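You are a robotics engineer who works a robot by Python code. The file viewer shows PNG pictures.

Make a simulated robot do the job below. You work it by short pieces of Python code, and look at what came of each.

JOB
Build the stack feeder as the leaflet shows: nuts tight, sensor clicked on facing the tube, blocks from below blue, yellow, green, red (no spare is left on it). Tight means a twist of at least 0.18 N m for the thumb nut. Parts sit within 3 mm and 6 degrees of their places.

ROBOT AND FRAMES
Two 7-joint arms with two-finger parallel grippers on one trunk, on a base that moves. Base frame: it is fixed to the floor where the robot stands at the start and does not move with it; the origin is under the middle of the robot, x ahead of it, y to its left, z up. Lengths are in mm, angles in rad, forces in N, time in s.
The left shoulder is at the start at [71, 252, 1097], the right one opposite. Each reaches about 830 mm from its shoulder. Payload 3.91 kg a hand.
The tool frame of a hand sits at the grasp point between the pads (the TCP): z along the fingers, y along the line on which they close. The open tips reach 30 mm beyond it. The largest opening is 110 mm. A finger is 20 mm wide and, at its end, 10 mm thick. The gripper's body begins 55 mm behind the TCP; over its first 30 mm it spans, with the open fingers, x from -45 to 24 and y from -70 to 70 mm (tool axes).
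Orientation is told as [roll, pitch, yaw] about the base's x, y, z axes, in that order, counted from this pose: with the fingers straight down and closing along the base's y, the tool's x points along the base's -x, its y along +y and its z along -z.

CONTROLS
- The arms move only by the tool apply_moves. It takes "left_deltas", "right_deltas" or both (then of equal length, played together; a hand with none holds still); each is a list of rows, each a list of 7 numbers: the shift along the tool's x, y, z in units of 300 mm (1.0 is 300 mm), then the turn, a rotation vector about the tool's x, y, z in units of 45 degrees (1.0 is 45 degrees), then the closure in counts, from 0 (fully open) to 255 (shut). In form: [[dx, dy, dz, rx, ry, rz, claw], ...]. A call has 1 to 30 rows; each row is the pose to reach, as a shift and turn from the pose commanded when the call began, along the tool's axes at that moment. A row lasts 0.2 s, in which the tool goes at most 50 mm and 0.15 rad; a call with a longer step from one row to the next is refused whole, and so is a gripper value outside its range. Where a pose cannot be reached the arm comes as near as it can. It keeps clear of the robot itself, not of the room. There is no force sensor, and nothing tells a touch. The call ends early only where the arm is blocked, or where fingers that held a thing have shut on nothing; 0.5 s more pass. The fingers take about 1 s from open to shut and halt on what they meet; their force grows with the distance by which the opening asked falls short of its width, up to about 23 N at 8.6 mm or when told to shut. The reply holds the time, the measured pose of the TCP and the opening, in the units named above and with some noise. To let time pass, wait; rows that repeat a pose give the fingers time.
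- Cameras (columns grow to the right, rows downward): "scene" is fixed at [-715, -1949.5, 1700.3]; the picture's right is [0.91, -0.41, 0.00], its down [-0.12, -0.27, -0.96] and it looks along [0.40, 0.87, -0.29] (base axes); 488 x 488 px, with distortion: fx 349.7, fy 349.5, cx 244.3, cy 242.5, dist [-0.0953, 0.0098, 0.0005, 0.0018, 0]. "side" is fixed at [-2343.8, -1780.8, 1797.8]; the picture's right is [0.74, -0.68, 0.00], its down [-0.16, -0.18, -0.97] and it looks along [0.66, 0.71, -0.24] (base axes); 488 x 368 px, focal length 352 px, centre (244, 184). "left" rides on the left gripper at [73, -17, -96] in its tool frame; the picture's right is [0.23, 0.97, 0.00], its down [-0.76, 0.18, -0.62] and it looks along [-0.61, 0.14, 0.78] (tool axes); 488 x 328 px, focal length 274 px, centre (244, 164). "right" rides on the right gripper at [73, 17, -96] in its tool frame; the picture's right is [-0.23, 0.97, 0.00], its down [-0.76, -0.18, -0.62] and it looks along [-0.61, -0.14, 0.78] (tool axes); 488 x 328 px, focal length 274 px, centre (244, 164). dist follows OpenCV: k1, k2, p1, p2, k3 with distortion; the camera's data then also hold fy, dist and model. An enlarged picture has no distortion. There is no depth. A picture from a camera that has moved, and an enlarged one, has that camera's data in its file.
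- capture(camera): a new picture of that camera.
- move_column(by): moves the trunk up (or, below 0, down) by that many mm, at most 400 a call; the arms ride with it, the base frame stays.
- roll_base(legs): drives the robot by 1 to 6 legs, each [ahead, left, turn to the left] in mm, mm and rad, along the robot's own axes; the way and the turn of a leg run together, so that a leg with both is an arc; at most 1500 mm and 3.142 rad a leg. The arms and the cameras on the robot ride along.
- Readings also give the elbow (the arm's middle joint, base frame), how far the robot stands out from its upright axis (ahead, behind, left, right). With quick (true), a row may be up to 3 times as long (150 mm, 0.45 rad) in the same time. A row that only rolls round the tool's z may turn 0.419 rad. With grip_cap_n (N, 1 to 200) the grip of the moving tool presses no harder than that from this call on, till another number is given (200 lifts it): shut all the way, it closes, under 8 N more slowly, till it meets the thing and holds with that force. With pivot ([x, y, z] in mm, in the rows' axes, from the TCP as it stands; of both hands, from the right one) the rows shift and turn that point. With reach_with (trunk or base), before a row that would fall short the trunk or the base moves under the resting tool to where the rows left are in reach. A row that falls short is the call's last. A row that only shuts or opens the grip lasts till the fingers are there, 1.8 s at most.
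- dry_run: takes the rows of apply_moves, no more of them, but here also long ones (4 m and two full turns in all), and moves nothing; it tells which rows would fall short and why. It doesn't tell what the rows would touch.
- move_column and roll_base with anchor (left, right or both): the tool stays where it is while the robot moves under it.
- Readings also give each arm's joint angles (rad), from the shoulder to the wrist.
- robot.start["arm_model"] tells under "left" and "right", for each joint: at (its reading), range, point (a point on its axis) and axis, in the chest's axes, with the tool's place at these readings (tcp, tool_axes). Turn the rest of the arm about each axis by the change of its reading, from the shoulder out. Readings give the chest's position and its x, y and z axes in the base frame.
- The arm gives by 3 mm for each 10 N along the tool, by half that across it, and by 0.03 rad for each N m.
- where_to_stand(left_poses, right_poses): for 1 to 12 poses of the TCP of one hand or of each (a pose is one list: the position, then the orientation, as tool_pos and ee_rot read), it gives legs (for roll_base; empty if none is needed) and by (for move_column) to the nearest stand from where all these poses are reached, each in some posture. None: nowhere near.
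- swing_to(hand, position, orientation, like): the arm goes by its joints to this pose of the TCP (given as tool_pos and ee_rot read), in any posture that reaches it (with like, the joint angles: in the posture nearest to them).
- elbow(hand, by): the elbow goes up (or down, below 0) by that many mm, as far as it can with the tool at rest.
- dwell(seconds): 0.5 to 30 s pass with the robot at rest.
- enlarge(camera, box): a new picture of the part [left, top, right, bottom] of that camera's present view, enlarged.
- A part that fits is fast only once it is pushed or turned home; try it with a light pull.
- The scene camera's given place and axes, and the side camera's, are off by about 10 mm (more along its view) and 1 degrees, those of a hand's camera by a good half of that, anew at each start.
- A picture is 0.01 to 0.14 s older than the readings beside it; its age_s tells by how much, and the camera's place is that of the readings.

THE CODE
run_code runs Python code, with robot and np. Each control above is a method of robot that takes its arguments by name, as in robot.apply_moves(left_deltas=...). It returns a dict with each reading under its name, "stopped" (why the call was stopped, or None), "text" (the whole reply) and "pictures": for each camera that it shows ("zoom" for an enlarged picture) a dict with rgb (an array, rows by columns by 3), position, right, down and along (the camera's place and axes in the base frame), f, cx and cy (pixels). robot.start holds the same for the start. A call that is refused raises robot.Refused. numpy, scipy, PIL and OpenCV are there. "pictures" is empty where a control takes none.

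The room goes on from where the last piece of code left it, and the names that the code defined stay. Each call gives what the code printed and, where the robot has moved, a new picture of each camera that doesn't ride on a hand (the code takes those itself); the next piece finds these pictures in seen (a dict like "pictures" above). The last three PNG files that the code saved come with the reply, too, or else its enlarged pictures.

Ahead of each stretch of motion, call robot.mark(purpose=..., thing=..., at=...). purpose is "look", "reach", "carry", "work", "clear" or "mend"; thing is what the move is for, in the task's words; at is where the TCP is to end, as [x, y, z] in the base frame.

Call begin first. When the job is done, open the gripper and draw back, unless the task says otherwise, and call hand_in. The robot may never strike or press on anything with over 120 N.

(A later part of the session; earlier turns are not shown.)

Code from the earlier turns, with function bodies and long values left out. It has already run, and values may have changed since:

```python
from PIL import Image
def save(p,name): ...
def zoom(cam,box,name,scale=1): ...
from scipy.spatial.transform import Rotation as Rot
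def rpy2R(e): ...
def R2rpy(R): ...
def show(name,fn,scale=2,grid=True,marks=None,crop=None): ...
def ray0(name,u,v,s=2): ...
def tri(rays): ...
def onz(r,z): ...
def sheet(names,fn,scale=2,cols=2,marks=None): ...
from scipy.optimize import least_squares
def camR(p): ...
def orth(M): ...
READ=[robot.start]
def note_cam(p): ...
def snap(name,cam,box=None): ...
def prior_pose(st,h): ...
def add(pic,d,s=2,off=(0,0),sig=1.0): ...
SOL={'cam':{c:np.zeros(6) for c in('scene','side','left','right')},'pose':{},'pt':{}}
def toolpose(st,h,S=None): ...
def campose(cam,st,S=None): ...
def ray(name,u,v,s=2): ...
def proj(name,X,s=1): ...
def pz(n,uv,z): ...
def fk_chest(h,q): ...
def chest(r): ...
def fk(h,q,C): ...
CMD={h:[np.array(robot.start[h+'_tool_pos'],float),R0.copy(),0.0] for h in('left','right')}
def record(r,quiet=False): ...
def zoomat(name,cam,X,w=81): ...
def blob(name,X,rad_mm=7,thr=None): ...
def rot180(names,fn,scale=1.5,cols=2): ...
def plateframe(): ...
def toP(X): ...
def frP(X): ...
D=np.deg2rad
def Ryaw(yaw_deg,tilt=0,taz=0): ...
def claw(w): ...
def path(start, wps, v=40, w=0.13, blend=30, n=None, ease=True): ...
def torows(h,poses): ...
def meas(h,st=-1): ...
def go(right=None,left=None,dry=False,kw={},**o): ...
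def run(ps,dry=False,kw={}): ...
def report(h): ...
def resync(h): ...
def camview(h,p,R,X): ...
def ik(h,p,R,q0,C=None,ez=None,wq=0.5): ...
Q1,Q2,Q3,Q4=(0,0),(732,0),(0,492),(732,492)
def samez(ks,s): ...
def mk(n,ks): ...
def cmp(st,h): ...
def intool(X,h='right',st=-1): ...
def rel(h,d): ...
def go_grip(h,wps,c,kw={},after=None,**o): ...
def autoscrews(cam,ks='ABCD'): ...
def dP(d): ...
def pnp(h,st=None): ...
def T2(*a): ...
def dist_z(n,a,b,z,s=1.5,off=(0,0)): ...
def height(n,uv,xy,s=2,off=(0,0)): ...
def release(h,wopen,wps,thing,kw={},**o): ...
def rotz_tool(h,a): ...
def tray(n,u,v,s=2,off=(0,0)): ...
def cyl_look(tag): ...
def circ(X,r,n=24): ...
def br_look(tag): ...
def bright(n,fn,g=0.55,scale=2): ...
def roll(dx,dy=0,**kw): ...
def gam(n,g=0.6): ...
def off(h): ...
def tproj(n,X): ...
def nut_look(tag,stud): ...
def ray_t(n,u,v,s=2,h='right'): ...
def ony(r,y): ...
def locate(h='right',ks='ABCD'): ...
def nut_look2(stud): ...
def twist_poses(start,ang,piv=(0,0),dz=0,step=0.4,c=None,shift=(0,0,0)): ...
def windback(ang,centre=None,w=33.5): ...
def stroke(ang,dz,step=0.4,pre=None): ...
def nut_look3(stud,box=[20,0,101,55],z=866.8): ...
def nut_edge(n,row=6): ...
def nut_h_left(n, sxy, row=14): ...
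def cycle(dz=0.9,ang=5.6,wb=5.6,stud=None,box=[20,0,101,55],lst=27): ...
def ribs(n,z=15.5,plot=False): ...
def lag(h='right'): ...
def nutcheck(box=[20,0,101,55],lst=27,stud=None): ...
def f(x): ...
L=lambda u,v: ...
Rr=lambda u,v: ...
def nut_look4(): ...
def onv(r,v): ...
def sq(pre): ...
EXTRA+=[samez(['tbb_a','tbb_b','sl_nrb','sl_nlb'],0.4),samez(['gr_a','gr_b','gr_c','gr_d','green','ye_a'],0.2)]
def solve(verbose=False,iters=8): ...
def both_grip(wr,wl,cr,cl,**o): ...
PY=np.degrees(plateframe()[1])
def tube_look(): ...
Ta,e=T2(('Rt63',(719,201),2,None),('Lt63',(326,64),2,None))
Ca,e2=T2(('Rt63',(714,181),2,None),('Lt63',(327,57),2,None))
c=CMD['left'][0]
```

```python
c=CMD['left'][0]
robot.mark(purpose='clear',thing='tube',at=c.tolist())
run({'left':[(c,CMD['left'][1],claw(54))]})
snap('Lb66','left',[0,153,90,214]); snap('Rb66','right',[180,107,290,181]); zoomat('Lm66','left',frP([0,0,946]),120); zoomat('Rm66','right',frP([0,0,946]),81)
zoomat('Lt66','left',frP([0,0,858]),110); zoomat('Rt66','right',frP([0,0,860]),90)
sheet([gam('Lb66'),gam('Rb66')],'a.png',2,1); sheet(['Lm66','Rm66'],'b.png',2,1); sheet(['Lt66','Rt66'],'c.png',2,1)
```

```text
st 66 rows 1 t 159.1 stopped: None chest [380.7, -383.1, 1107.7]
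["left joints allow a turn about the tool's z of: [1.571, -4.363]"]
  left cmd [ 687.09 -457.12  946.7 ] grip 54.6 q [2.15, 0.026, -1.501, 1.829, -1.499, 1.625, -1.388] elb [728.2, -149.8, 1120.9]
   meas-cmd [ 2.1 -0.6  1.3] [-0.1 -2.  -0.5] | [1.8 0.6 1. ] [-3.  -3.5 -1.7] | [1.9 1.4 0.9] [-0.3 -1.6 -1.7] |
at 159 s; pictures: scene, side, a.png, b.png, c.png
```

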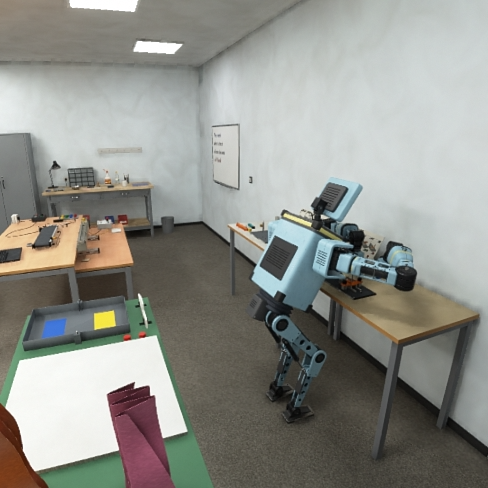

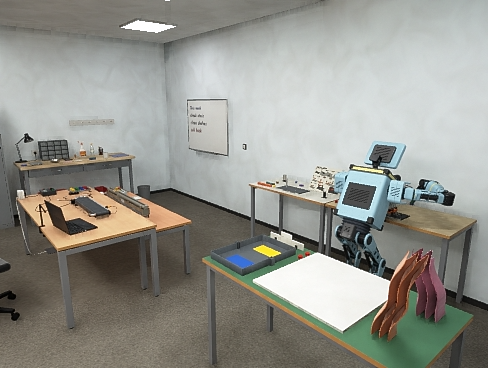

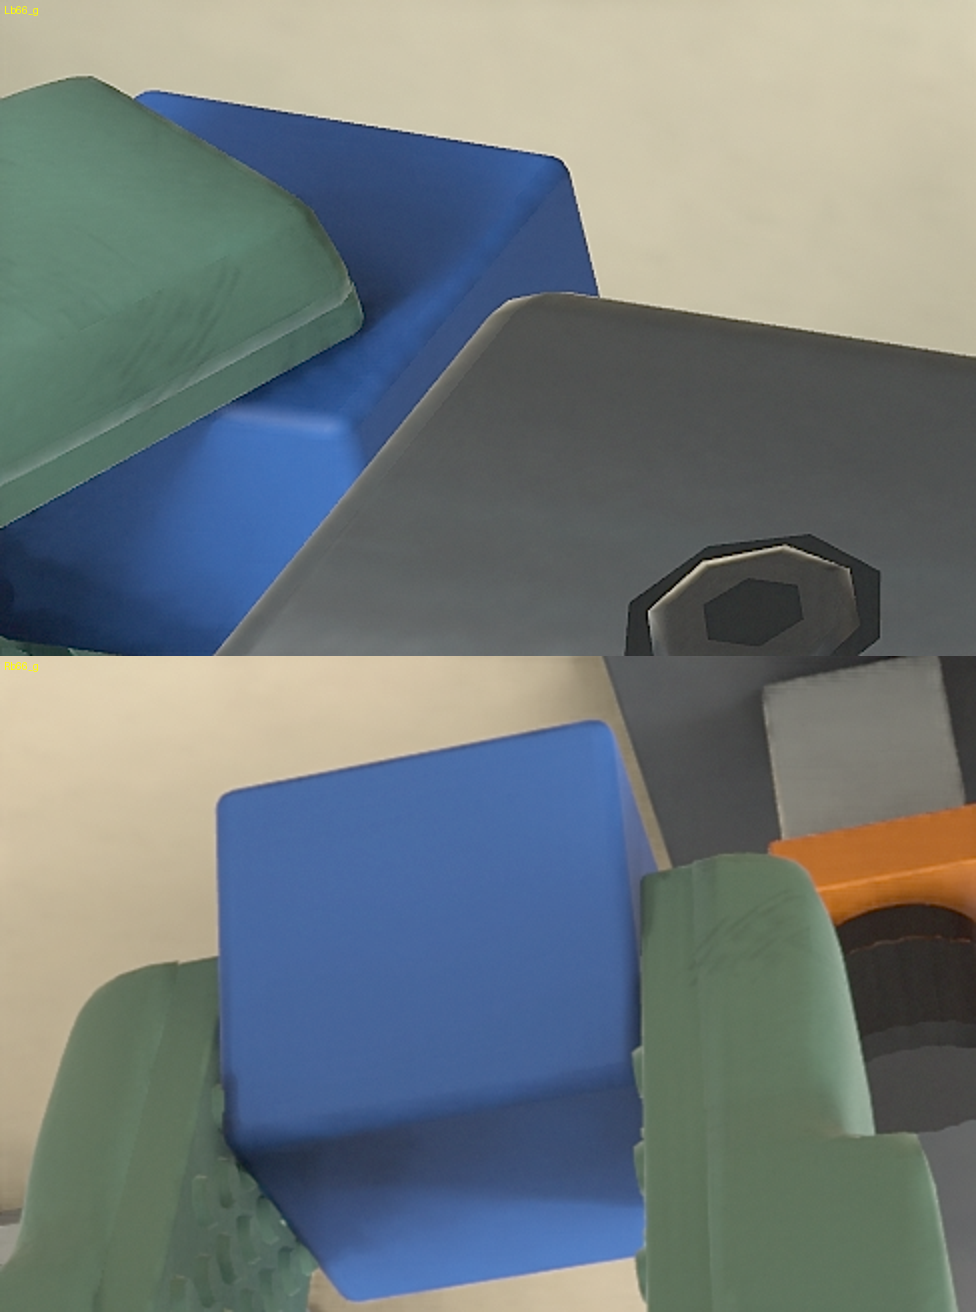

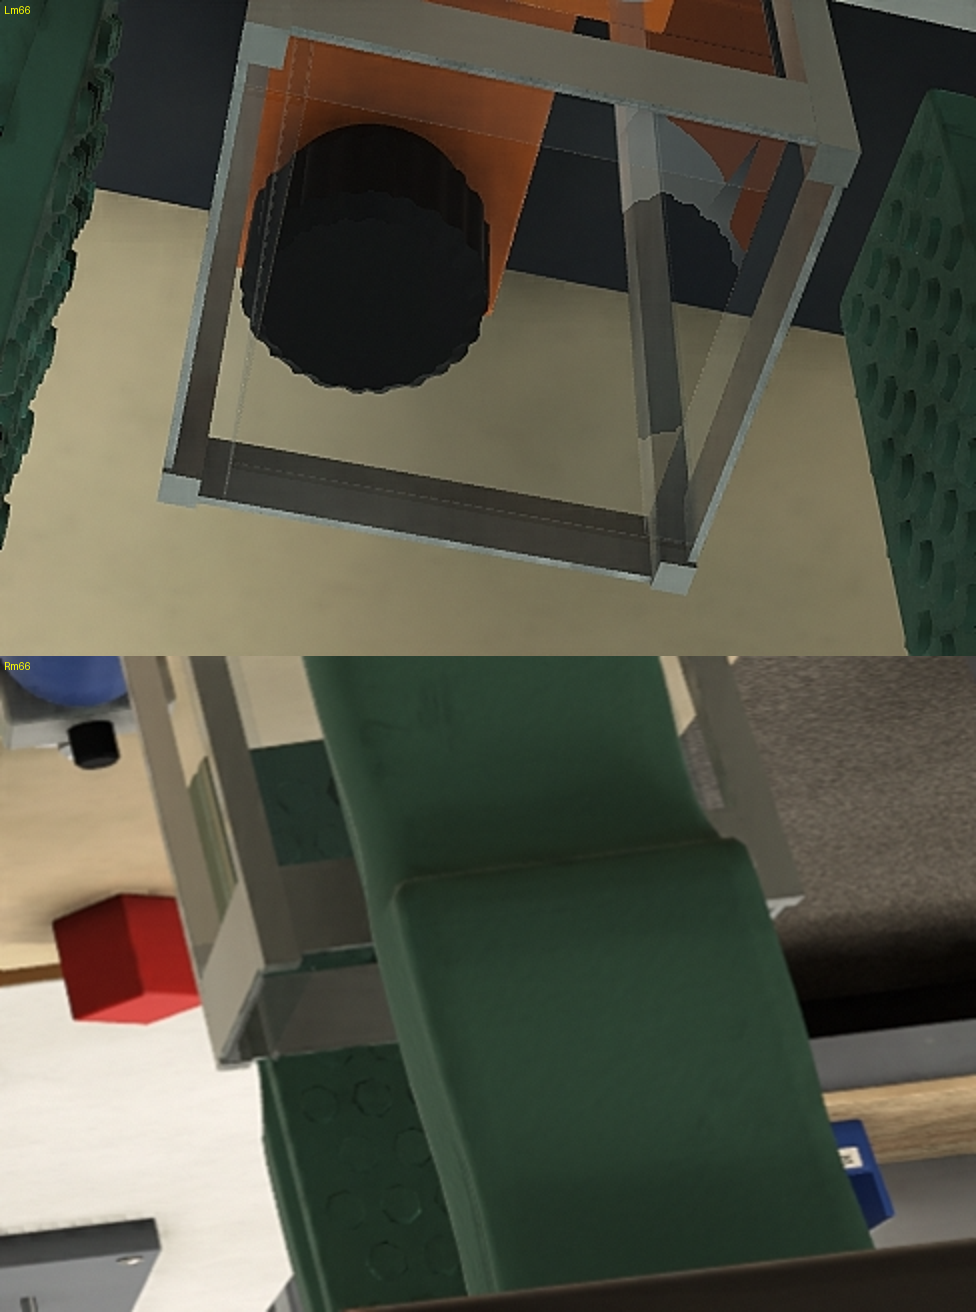

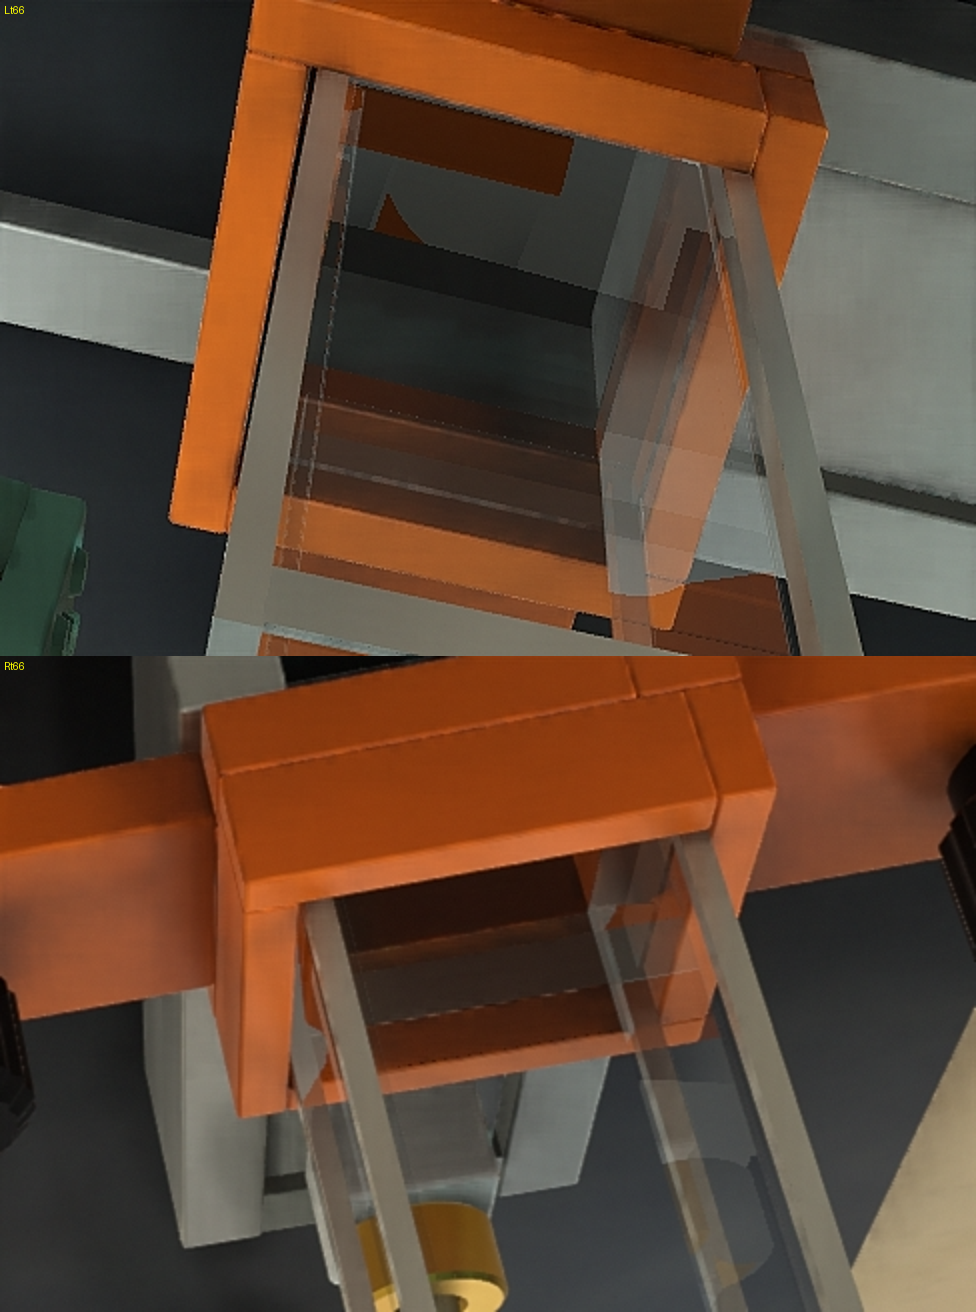

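```python
S2=(0,656)
add('Lm66',{'m_a':(246,21),'m_b':(861,151),'m_c':(686,596),'m_d':(158,500)},2,Q1,0.8); add('Rm66',{'m_a':(803,896),'m_d':(261,969),'m_c':(218,1068)},2,S2,1)
add('Lt66',{'ci_a':(309,66),'ci_b':(753,175),'cx_b':(828,129),'cx_d':(169,522)},2,Q1,0.8); add('Rt66',{'ci_d':(300,904),'cx_a':(776,788),'cx_d':(244,883),'cx_c':(238,1118),'ch_out_f':(184,1248)},2,S2,0.8)
autoscrews('left','BD'); autoscrews('right','D')
EXTRA.append(samez(['m_a','m_c','m_d'],0.15))
solve(); P=SOL['pt']; P['m_b']=onz(ray('Lm66',861,151),P['m_a'][2])
MO,ym,sm=sq('m_'); print('mouth',MO,toP(MO),ym,sm,PY)
print('inner',[toP(onz(ray('Lm66',*uv),MO[2]))[:2]-toP(MO)[:2] for uv in [(299,98),(766,192),(645,531),(232,468)]])
def boxfit(obs,size,c0,yaw0,tilt_sig=0.02):
    size=np.ones(3)*size
    def f(x):
        R=Rot.from_rotvec(x[3:]).as_matrix()@Rot.from_euler('z',D(yaw0)).as_matrix(); r=[]
        for n,s,off,d in obs:
            for k,uv in d.items(): r+=list(proj(n,x[:3]+R@(np.array(k)*size/2))-(np.array(uv)-off)/s)
        return r+list(x[3:]/tilt_sig)
    s=least_squares(f,np.r_[c0,0,0,0]); print('boxfit rms',np.sqrt(np.mean(s.fun[:-3]**2)).round(2),'rot',(s.x[3:]*1000).round(1))
    return s.x[:3],s.x[3:]
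cB,rB=boxfit([('Rb66',2,S2,{(1,-1,-1):(217,793),(-1,-1,-1):(607,716),(1,-1,1):(222,1140),(1,1,1):(349,1303)}),('Lb66',2,Q1,{(-1,-1,-1):(146,89),(-1,1,-1):(566,158),(-1,1,1):(348,428)})],24.4,CMD['right'][0]+[0,10,-28],PY)
BL=intool(cB); print(cB,BL); cmp(66,'right'); print(cB-toolpose(66,'right')[0])
cy,yy,sy=sq('ye_'); print(cy,yy,P['knob']); Image.new('RGB',(8,8)).save('a.png')
```

```text
left [('B', True, 1.04, array([-5.8,  6.4])), ('D', True, 1.03, array([-5.7,  3.5]))]
right [('D', True, 1.02, array([-4. , -1.5]))]
rms 0.57 big: [('rfR', ('T', 'right', -10, 55, 30), [-0.3, -3.8]), ('R21', 'peg', [-0.1, 2.9]), ('R48', 'ppin', [1.2, 3.4])]
mouth [ 686.2  -457.85  946.2 ] [ -0.72   0.86 946.2 ] -2.6592219094190557 35.22412078203721 -2.6070701473002846
inner [array([-13.61, -13.95]), array([-13.75,  13.2 ]), array([12.86, 13.4 ]), array([ 13.76, -13.44])]
boxfit rms 1.18 rot [-5.4  5.1 -3.7]
[ 762.48 -588.46  921.43] [ 1.43  0.05 30.14]
66 right vision [ 761.91 -599.99  949.32] others-vision [ 1.1 -0.   0.3] [-0.6 -0.2 -0.1] | [-0.2 -0.8  0.2] [-0.4  1.5  0.5] | [1.8 0.7 0.7] [ 0.3 -2.3 -0.8] | [ 0.1 -0.   0.7] [-3.1  3.5 -0.1] |
[  0.57  11.52 -27.89]
[ 814.88 -105.28  823.96] -3.4978101233230823 [ 804.62 -165.97  855.23]
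at 159 s; pictures: a.png
```

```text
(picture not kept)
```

```python
cl=CMD['left'][0]; cr=CMD['right'][0]
tB=MO+[-0.57,-11.5,40.4]+[0.2,0.2,0.5]
gy=np.array([cy[0],cy[1],841.5])
robot.mark(purpose='carry',thing='blue block (left hand goes on to the yellow block)',at=(tB+[0,0,-7]).tolist())
wl=[(cl+[0,0,52],),(gy+[-10,-25,95],Ryaw(yy),claw(42)),(gy+[0,0,28],)]
wr=[(tB+[25,-45,14],),(tB+[0,0,12],),(tB+[0,0,3.5],)]
go(right=wr,left=wl,blend=16,dry=True); go(right=wr,left=wl,blend=16)
snap('R67','right'); snap('Rb67','right',[160,65,320,173]); zoomat('Ly67','left',cy-[0,0,6],100)
show('R67','a.png'); show(gam('Rb67',0.8),'b.png',2,marks=mk('Rb67',['m_a','m_b','m_d'])); show('Ly67','c.png',2,marks=mk('Ly67',['ye_'+k for k in 'abcd']))
```

```text
14 rows: every row is in reach
st 67 rows 14 t 162.4 stopped: None chest [379.7, -384.7, 1109.3]
["left joints allow a turn about the tool's z of: [0.698, -5.236]", "right joints allow a turn about the tool's z of: [2.967, -2.967]"]
  right cmd [ 685.83 -469.15  990.6 ] grip 24.0 q [2.018, 0.782, -1.258, 2.351, 1.689, -1.354, 0.058] elb [658.9, -849.5, 1089.1]
   meas-cmd [ 0.4 -0.1 -0.2] [ 2.4 -5.5 -0.8] | [-1.4 -0.6 -0.5] [ 4.3 -4.6 -0.4] | [ 0.9 -0.5 -0.7] [ 2.8 -6.1 -1.1] |
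  left cmd [ 814.88 -105.28  869.5 ] grip 44.1 q [1.929, 0.956, -1.482, 1.899, -1.676, 1.562, -2.265] elb [608.1, 125.4, 1068.1]
   meas-cmd [0.5 0.9 3.4] [ 3.9 -1.2  4.1] | [0.  0.3 2.2] [ 1.6 -3.7  3.9] | [0.2 0.3 1.3] [ 4.  -1.4  4.2] |
at 162 s; pictures: scene, side, a.png, b.png, c.png
```

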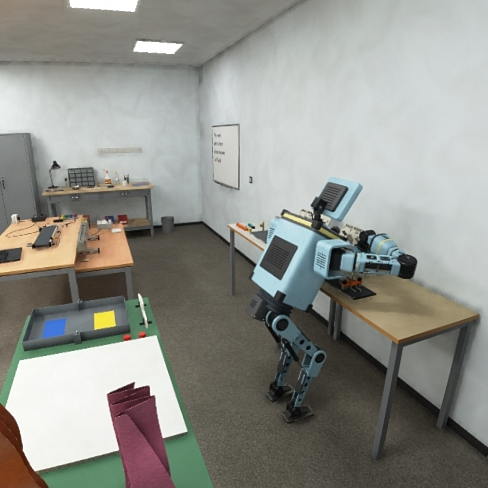

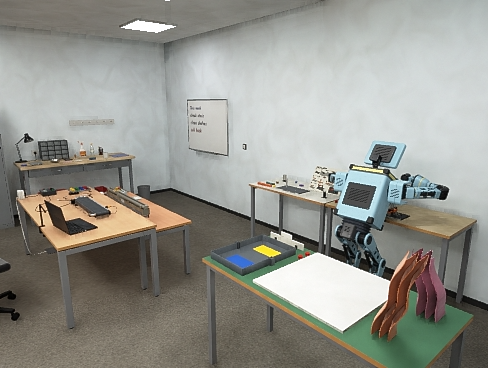

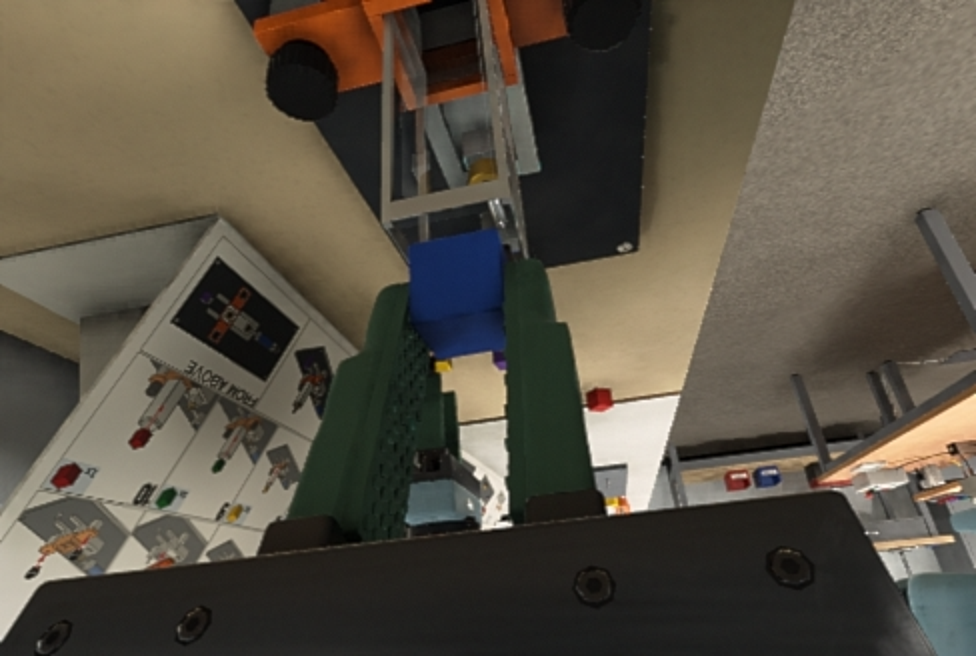

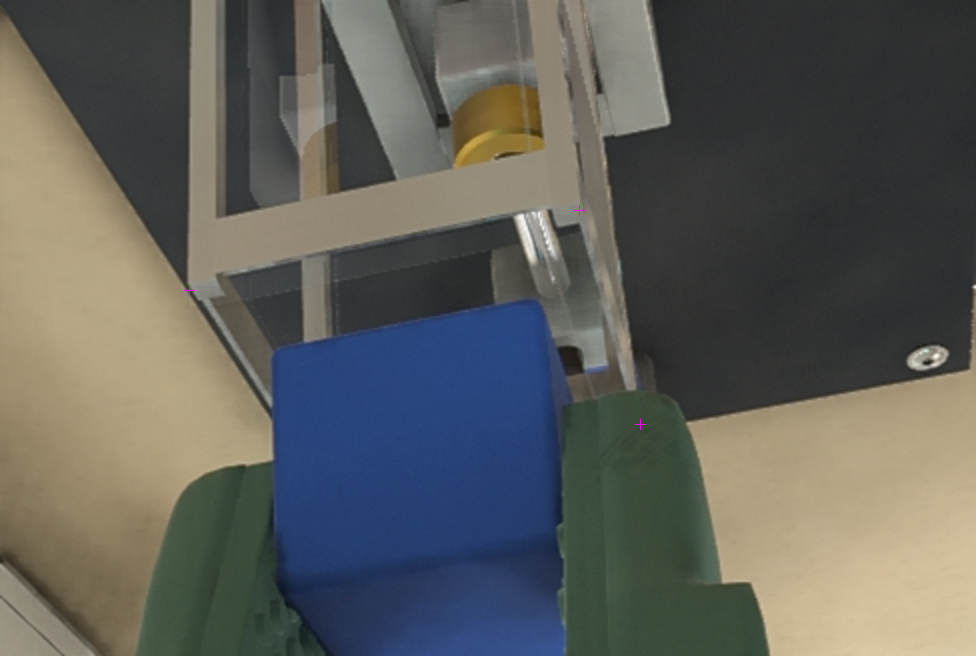

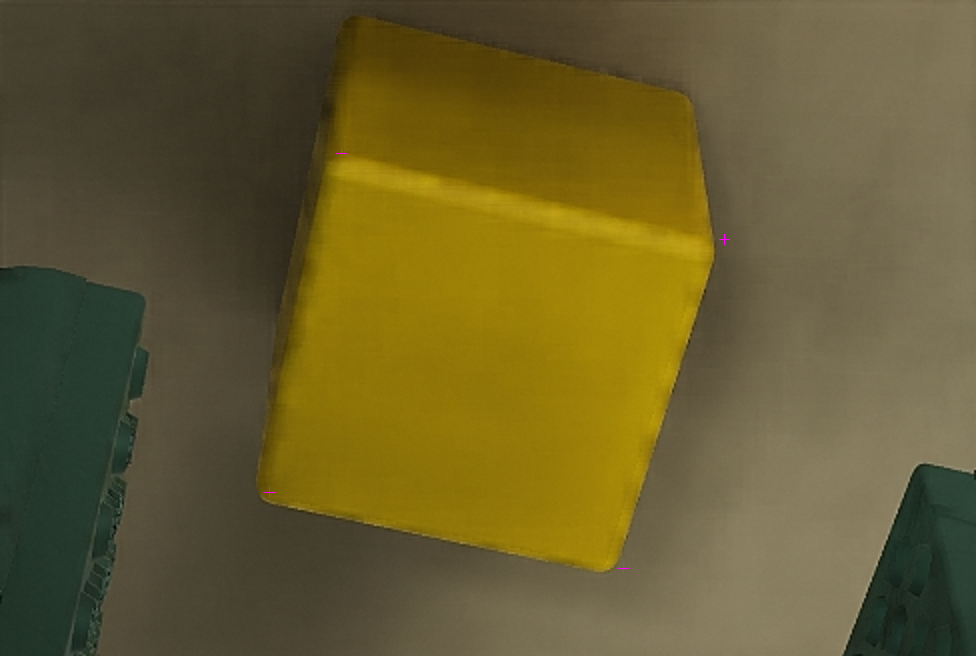

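```python
add('Rb67',{'m_d':(187,283),'m_a':(579,205),'ch_out_n':(669,125)},2,Q1,0.6); add('R67',{'cx_c':(405,111),'cx_b':(519,83)},2,Q1,0.6); autoscrews('right','A'); pnp('right'); cmp(67,'right')
def held(h,X): p,R=toolpose(len(READ)-1,h); return p+R@np.array(X,float)
print('blue - mouth',toP(held('right',BL))-toP(MO))
add('Ly67',{'ye_a':(328,164),'ye_b':(716,250),'ye_c':(614,575),'ye_d':(256,499)},2,Q1,2); pnp('left'); q=intool(sq('ye_')[0],'left'); print('yellow top in tool',q)
snap('R67l','right',[0,215,110,289]); rot180(['R67l'],'a.png',2,1)
```

```text
right [('A', True, 0.92, array([ 0. , -1.3]))]
pnp right 6 rms 19.11 [ 0.08  0.72  0.15 -0.02 -0.25  0.78]
67 right vision [ 685.4  -468.74  990.4 ] others-vision [ 0.8 -0.5 -0. ] [-0.9 -0.2 -1. ] | [-1.  -1.  -0.3] [ 1.   0.7 -0.6] | [ 1.3 -0.9 -0.5] [-0.5 -0.8 -1.3] | [ 0.4 -0.4  0.2] [-3.4  5.3 -0.2] |
blue - mouth [-0.21  0.63 16.32]
pnp left 4 rms 0.44 [-0.49  0.65 -0.45  0.06 -0.02  0.04]
yellow top in tool [-0.18 -1.38 47.88]
at 162 s; pictures: a.png
```

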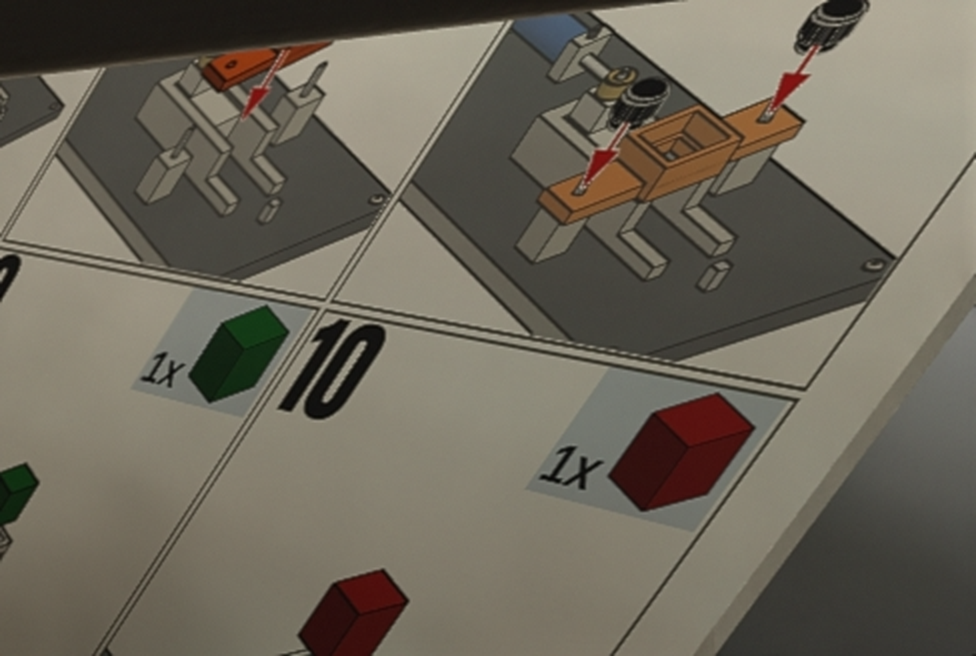

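```python
for k,uv in {'cx_c':(242,466),'cx_a':(776,138),'ci_d':(302,254),'ci_c':(292,437)}.items(): SOL['pt'][k]=onz(ray('Rt62',*uv),857.9)
SOL['pt']['cx_b']=onz(ray('Lt62',857,112),857.9)
EXTRA.append(samez(['ci_a','ci_b','ci_c','ci_d','cx_a','cx_b','cx_c','cx_d'],0.15))
solve(); P=SOL['pt']; P['m_b']=onz(ray('Lm66',861,151),P['m_a'][2]); MO,ym,sm=sq('m_'); print(MO,toP(MO))
cmp(67,'right'); e=held('right',BL)-MO; print('blue - mouth',e)
q=intool(sq('ye_')[0],'left'); print('yellow top in tool',q); Image.new('RGB',(8,8)).save('a.png')
```

```text
rms 0.57 big: [('rfR', ('T', 'right', -10, 55, 30), [-0.3, -3.8]), ('R21', 'peg', [-0.0, 2.8]), ('R48', 'ppin', [1.2, 3.3])]
[ 686.17 -457.89  946.13] [ -0.78   0.84 946.13]
67 right vision [ 685.35 -468.92  990.41] others-vision [ 0.8 -0.3 -0. ] [-0.7 -0.5 -0.4] | [-0.9 -0.8 -0.3] [1.3 0.5 0.1] | [ 1.4 -0.7 -0.5] [-0.2 -1.  -0.7] | [ 0.5 -0.2  0.2] [-3.1  5.1  0.5] |
blue - mouth [-0.2   0.49 16.39]
yellow top in tool [-0.21 -1.37 47.98]
at 162 s; pictures: a.png
```

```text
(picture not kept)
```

```python
both_grip([(CMD['right'][0]+[0.3,-0.35,-10.9],)],[(rel('left',[q[0],q[1],q[2]-17.5]),)],255,255,v=12)
snap('Rb68','right',[160,65,320,173]); snap('Ly68','left',[190,95,310,176]); zoomat('S68','scene',MO-[0,0,50],45)
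show(gam('Rb68',0.8),'a.png'); show('Ly68','b.png'); show('S68','c.png',1.5)
```

```text
st 68 rows 7 t 164.4 stopped: None chest [380.4, -382.7, 1107.7]
["left joints allow a turn about the tool's z of: [0.698, -5.236]", "right joints allow a turn about the tool's z of: [2.967, -2.967]"]
  right cmd [ 686.13 -469.5   979.7 ] grip 24.0 q [2.019, 0.791, -1.288, 2.358, 1.672, -1.332, 0.054] elb [658.3, -852.6, 1086.7]
   meas-cmd [ 0.1 -0.8  1.1] [ 2.5 -3.7  0. ] | [-1.7 -0.   0.6] [ 5.6 -2.5  0.2] | [ 0.6  1.1 -0.1] [ 1.9 -2.8 -1.1] |
  left cmd [ 815.01 -106.66  839.02] grip 24.3 q [1.911, 0.946, -1.539, 1.887, -1.712, 1.496, -2.257] elb [609.7, 121.3, 1056.3]
   meas-cmd [ 0.4 -0.4  2.2] [ 4.9 -1.3  4.1] | [ 0.1 -0.5  2.6] [ 4.  -3.4  5. ] | [0.4 1.2 2.2] [ 4.  -1.6  6.7] |
at 164 s; pictures: scene, side, a.png, b.png, c.png
```

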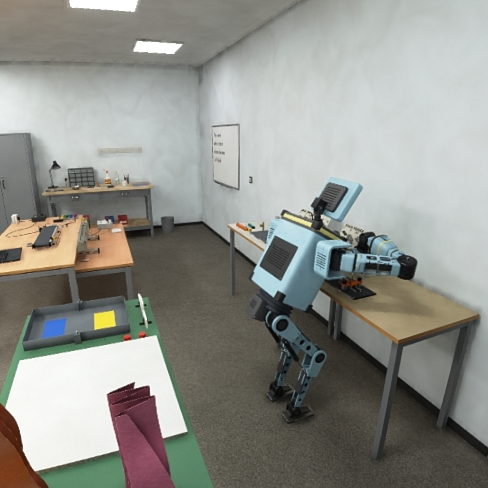

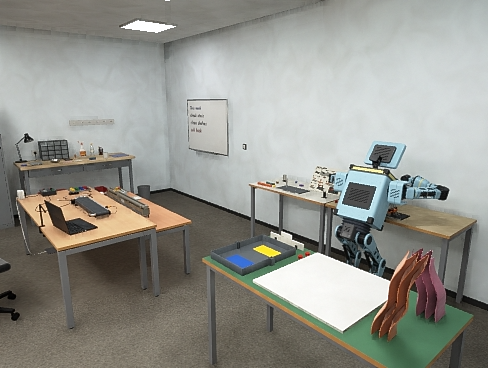

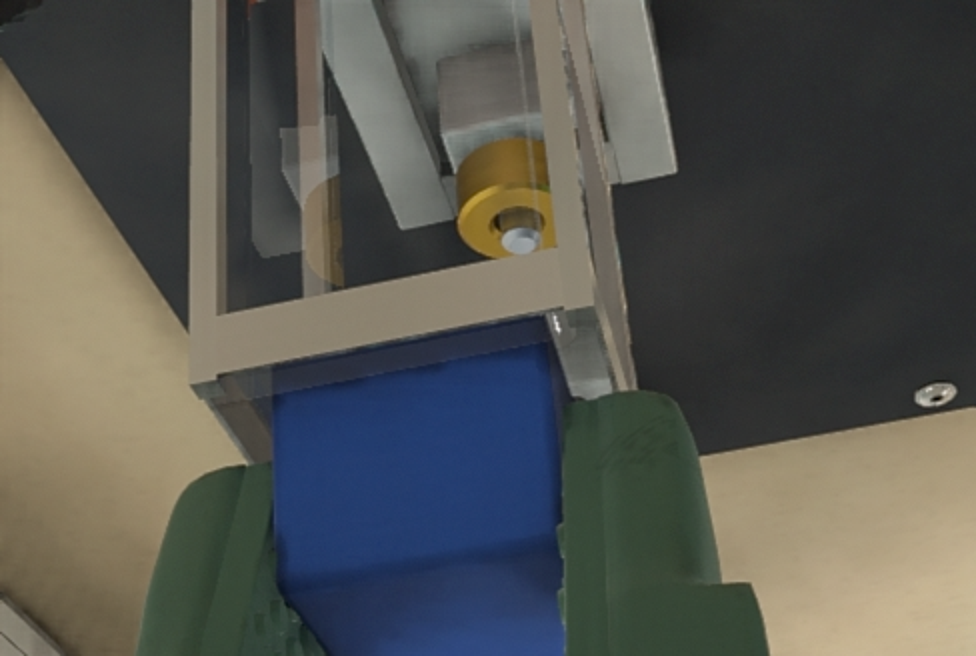

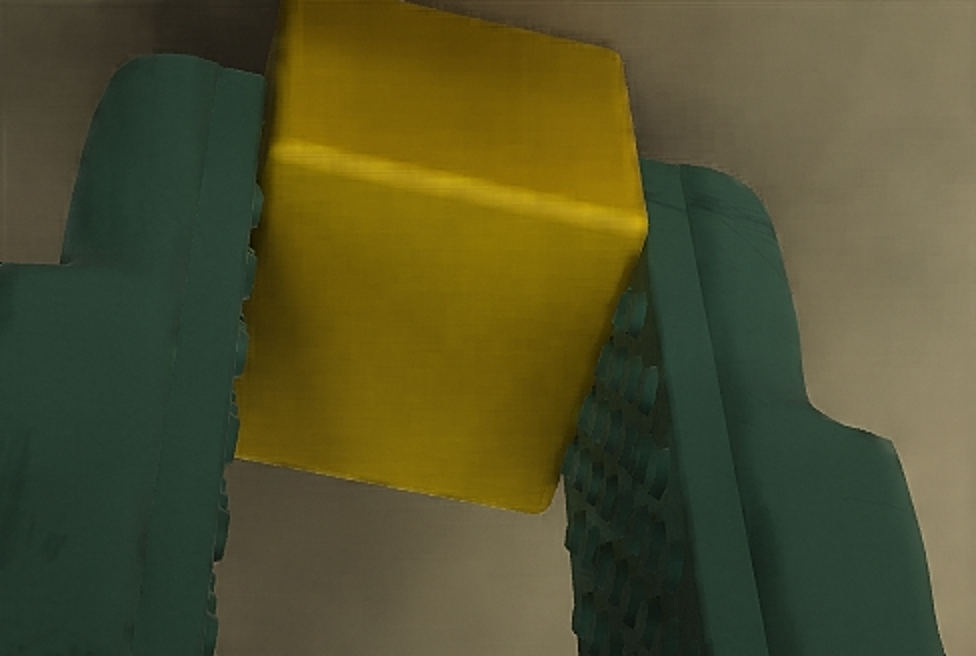

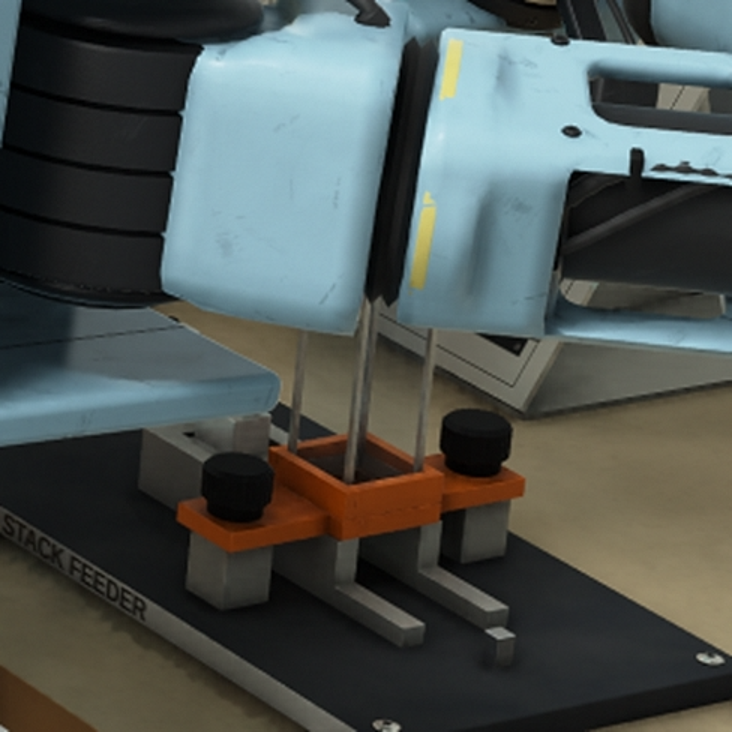

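```python
c=CMD['right'][0]
robot.mark(purpose='clear',thing='blue block',at=[712,-680,985])
run({'right':[(c,CMD['right'][1],claw(40))]})
zoomat('S69','scene',MO-[0,0,90],36); snap('R69','right'); show('S69','a.png',1.5); show('R69','b.png')
def toolbox(n,d,size,z0,zsig=0.7,s=2):
    size=np.ones(3)*size
    def f(x):
        R=Rot.from_rotvec(x[3:]).as_matrix(); r=[]
        for k,uv in d.items(): r+=list(tproj(n,x[:3]+R@(np.array(k)*size/2))-np.array(uv)/s)
        return r+list(x[3:]/0.01)+[(x[2]-z0)/zsig*2]
    r=least_squares(f,[0,0,z0,0,0,0]); print('toolbox rms',np.sqrt(np.mean(r.fun[:-4]**2)).round(2),r.x[:3],(r.x[3:]*1000).round(1)); return r.x[:3]
YL=toolbox('Ly68',{(1,-1,-1):(272,146),(1,1,-1):(649,224),(-1,1,-1):(546,516),(1,1,1):(622,50)},24.4,29.8)
```

```text
st 69 rows 1 t 165.0 stopped: None chest [380.4, -382.7, 1107.7]
["right joints allow a turn about the tool's z of: [2.967, -2.967]"]
  right cmd [ 686.13 -469.5   979.7 ] grip 40.2 q [2.019, 0.791, -1.288, 2.358, 1.672, -1.332, 0.054] elb [658.3, -852.6, 1086.7]
   meas-cmd [ 0.2 -0.8  1.2] [ 2.5 -3.7  0. ] | [-1.6 -0.   0.6] [ 5.6 -2.6  0.1] | [ 0.6  1.1 -0.1] [ 1.9 -2.9 -1.1] |
toolbox rms 0.54 [-0.38  0.19 29.53] [-3.9  5.7 -1.8]
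at 165 s; pictures: scene, side, a.png, b.png
```

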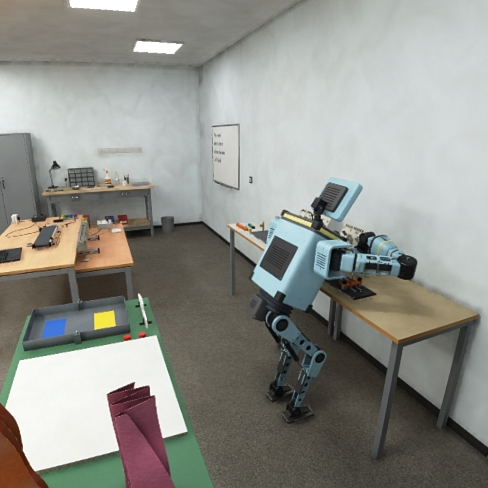

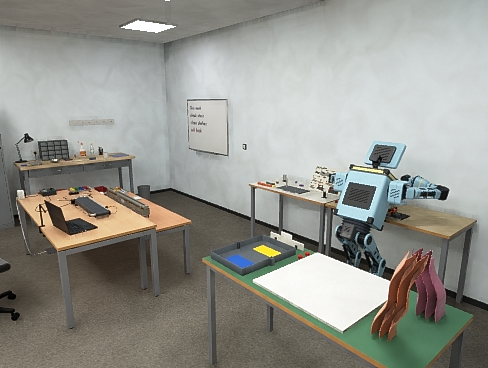

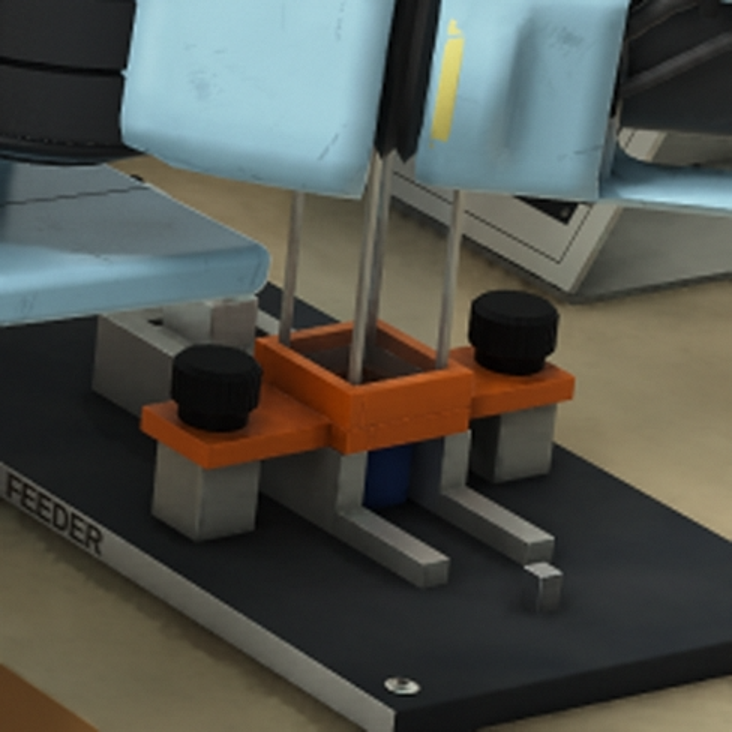

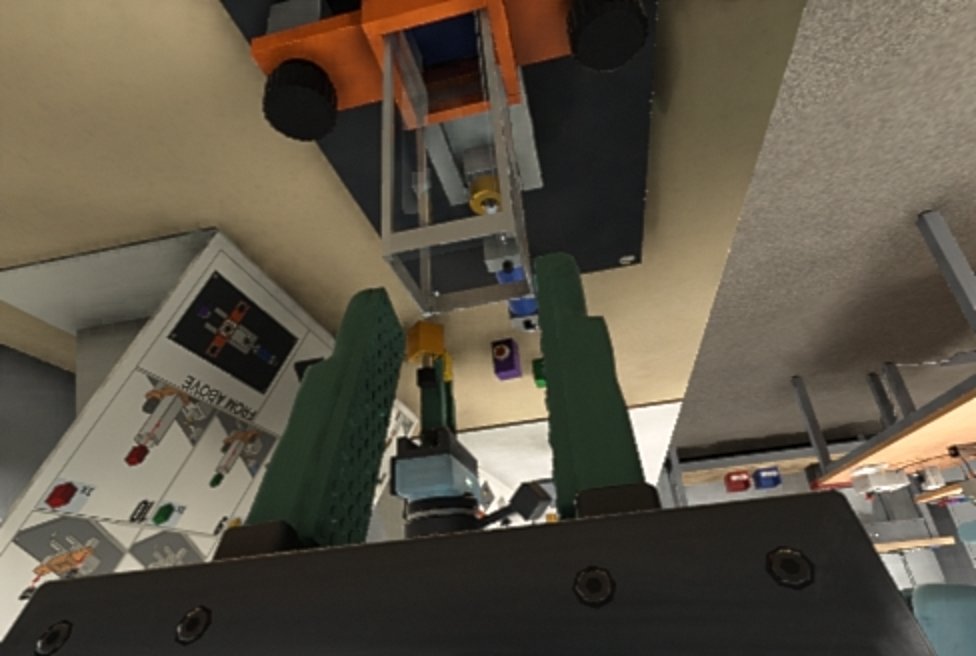

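```python
Rw=Ryaw(PY+90,30,PY+90)
Rl=Ryaw(PY)
hov=MO+np.array([0,0,3.5+12.5])-Rl@YL
print(hov)
rw=[(rel('right',[0,0,-12])+np.array([0,-25,0]),CMD['right'][1],claw(50)),(np.array([712,-680,985.]),Rw,0)]
lw=[(CMD['left'][0]+[0,0,60],CMD['left'][1],255),(np.array([770,-250,1005.]),Rl,255),(hov+[0,25,22],Rl,255),(hov,Rl,255)]
go(right=rw,left=lw,dry=True)
ps=path(CMD['left'],lw); pr=path(CMD['right'],rw,n=len(ps))
for a,b in zip(ps,pr): print(a[0],b[0],round(b[2]))
snap('s69','scene'); snap('r69','right'); snap('l69','left'); sheet(['s69','r69','l69'],'a.png',1.5)
```

```text
[ 685.79 -458.06  991.66]
14 rows: every row is in reach
[ 815.01 -106.66  854.2 ] [ 686.08 -475.98  982.05] 157
[ 814.58 -108.03  884.44] [ 686.04 -489.    986.62] 147
[ 808.22 -128.29  914.93] [ 687.24 -505.95  989.32] 134
[ 798.94 -157.83  936.85] [ 689.33 -523.06  989.78] 121
[ 789.65 -187.41  958.72] [ 691.77 -540.12  989.32] 108
[ 780.37 -216.99  980.59] [ 694.24 -557.18  988.8 ] 95
[ 769.91 -247.85  999.77] [ 696.7  -574.24  988.27] 82
[ 755.29 -281.97 1006.51] [ 699.17 -591.3   987.74] 68
[ 739.45 -316.41 1008.14] [ 701.64 -608.35  987.22] 55
[ 723.61 -350.85 1009.77] [ 704.1  -625.41  986.69] 42
[ 707.76 -385.29 1011.4 ] [ 706.57 -642.47  986.16] 29
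[ 692.27 -419.88 1012.2 ] [ 709.04 -659.53  985.63] 16
[ 685.79 -446.66 1001.69] [ 711.01 -673.18  985.21] 5
[ 685.79 -458.06  991.66] [ 712. -680.  985.] 0
at 165 s; pictures: scene, side, a.png
```

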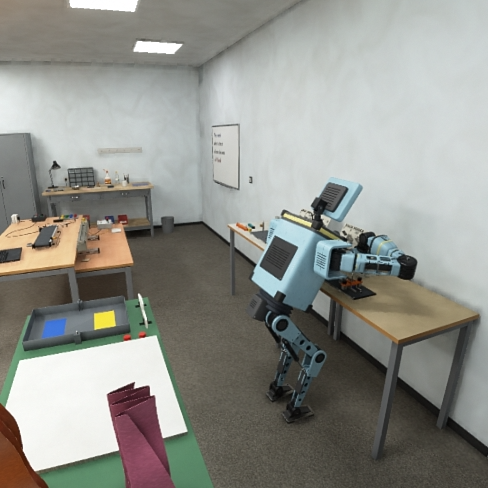

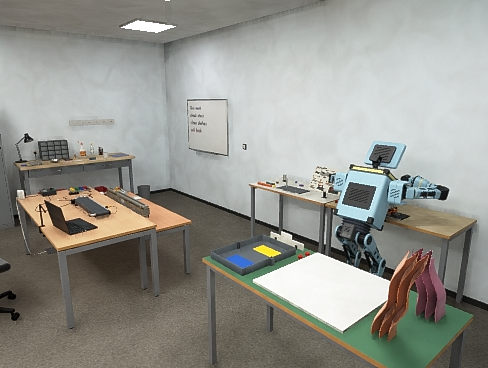

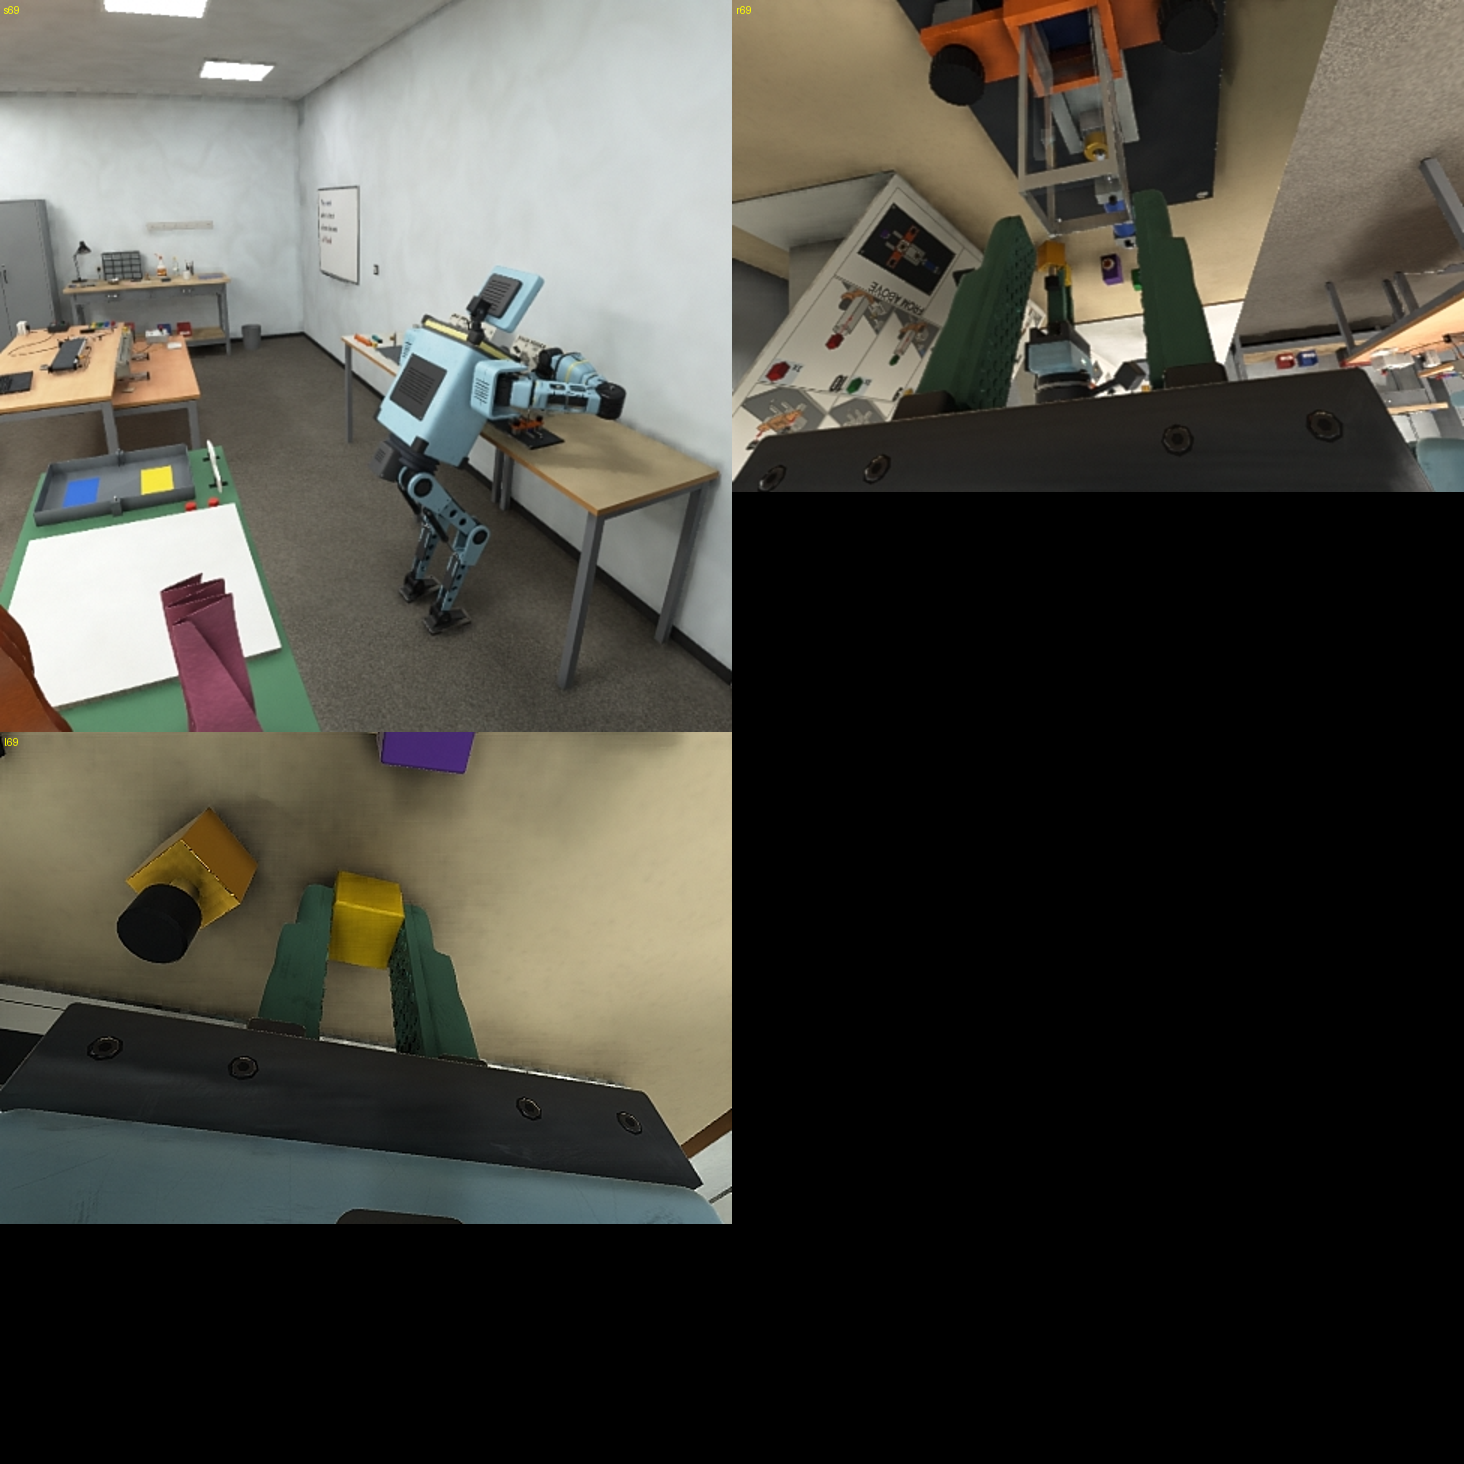

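```python
hov=hov+[0,0.3,0]
rw=[(CMD['right'][0]+np.array([0,-25,14]),CMD['right'][1],claw(50)),(np.array([712,-680,985.]),Rw,0)]
lw=[(CMD['left'][0]+[0,0,75],CMD['left'][1],255),(np.array([770,-250,1005.]),Rl,255),(hov+[0,20,22],Rl,255),(hov,Rl,255)]
robot.mark(purpose='carry',thing='yellow block',at=(hov-[0,0,13]).tolist())
go(right=rw,left=lw)
snap('r70','right'); snap('l70','left')
zoomat('r70m','right',MO,81); zoomat('l70m','left',MO,110)
M4=['m_a','m_b','m_c','m_d']
sheet(['r70','l70','r70m','l70m'],'a.png',1.5,marks={n:mk(n,M4) for n in ['r70m','l70m']})
```

```text
st 70 rows 14 t 168.4 stopped: None chest [379.6, -383.9, 1109.8]
["left joints allow a turn about the tool's z of: [1.571, -4.712]", "right joints allow a turn about the tool's z of: [3.665, -2.269]"]
  right cmd [ 712. -680.  985.] grip 108.0 q [1.831, 1.449, -1.124, 2.21, 2.014, -1.361, -0.77] elb [467.9, -960.7, 1096.9]
   meas-cmd [-0.6 -0.4  0.7] [-4.8 -4.1  6.2] | [-3.3  0.3  1. ] [-1.9 -4.9  5.4] | [-0.2 -0.   0.2] [-5.5 -4.7  4.1] |
  left cmd [ 685.79 -457.76  991.66] grip 24.3 q [2.222, 0.023, -1.445, 1.806, -1.412, 1.663, -1.395] elb [726.0, -154.0, 1149.0]
   meas-cmd [ 1.   1.9 -0.2] [-1.   1.  -1.5] | [0.5 1.4 0.1] [-0.8 -1.8 -0.4] | [ 1.6  1.2 -0.6] [-1.1 -0.8 -0.6] |
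at 168 s; pictures: scene, side, a.png
```

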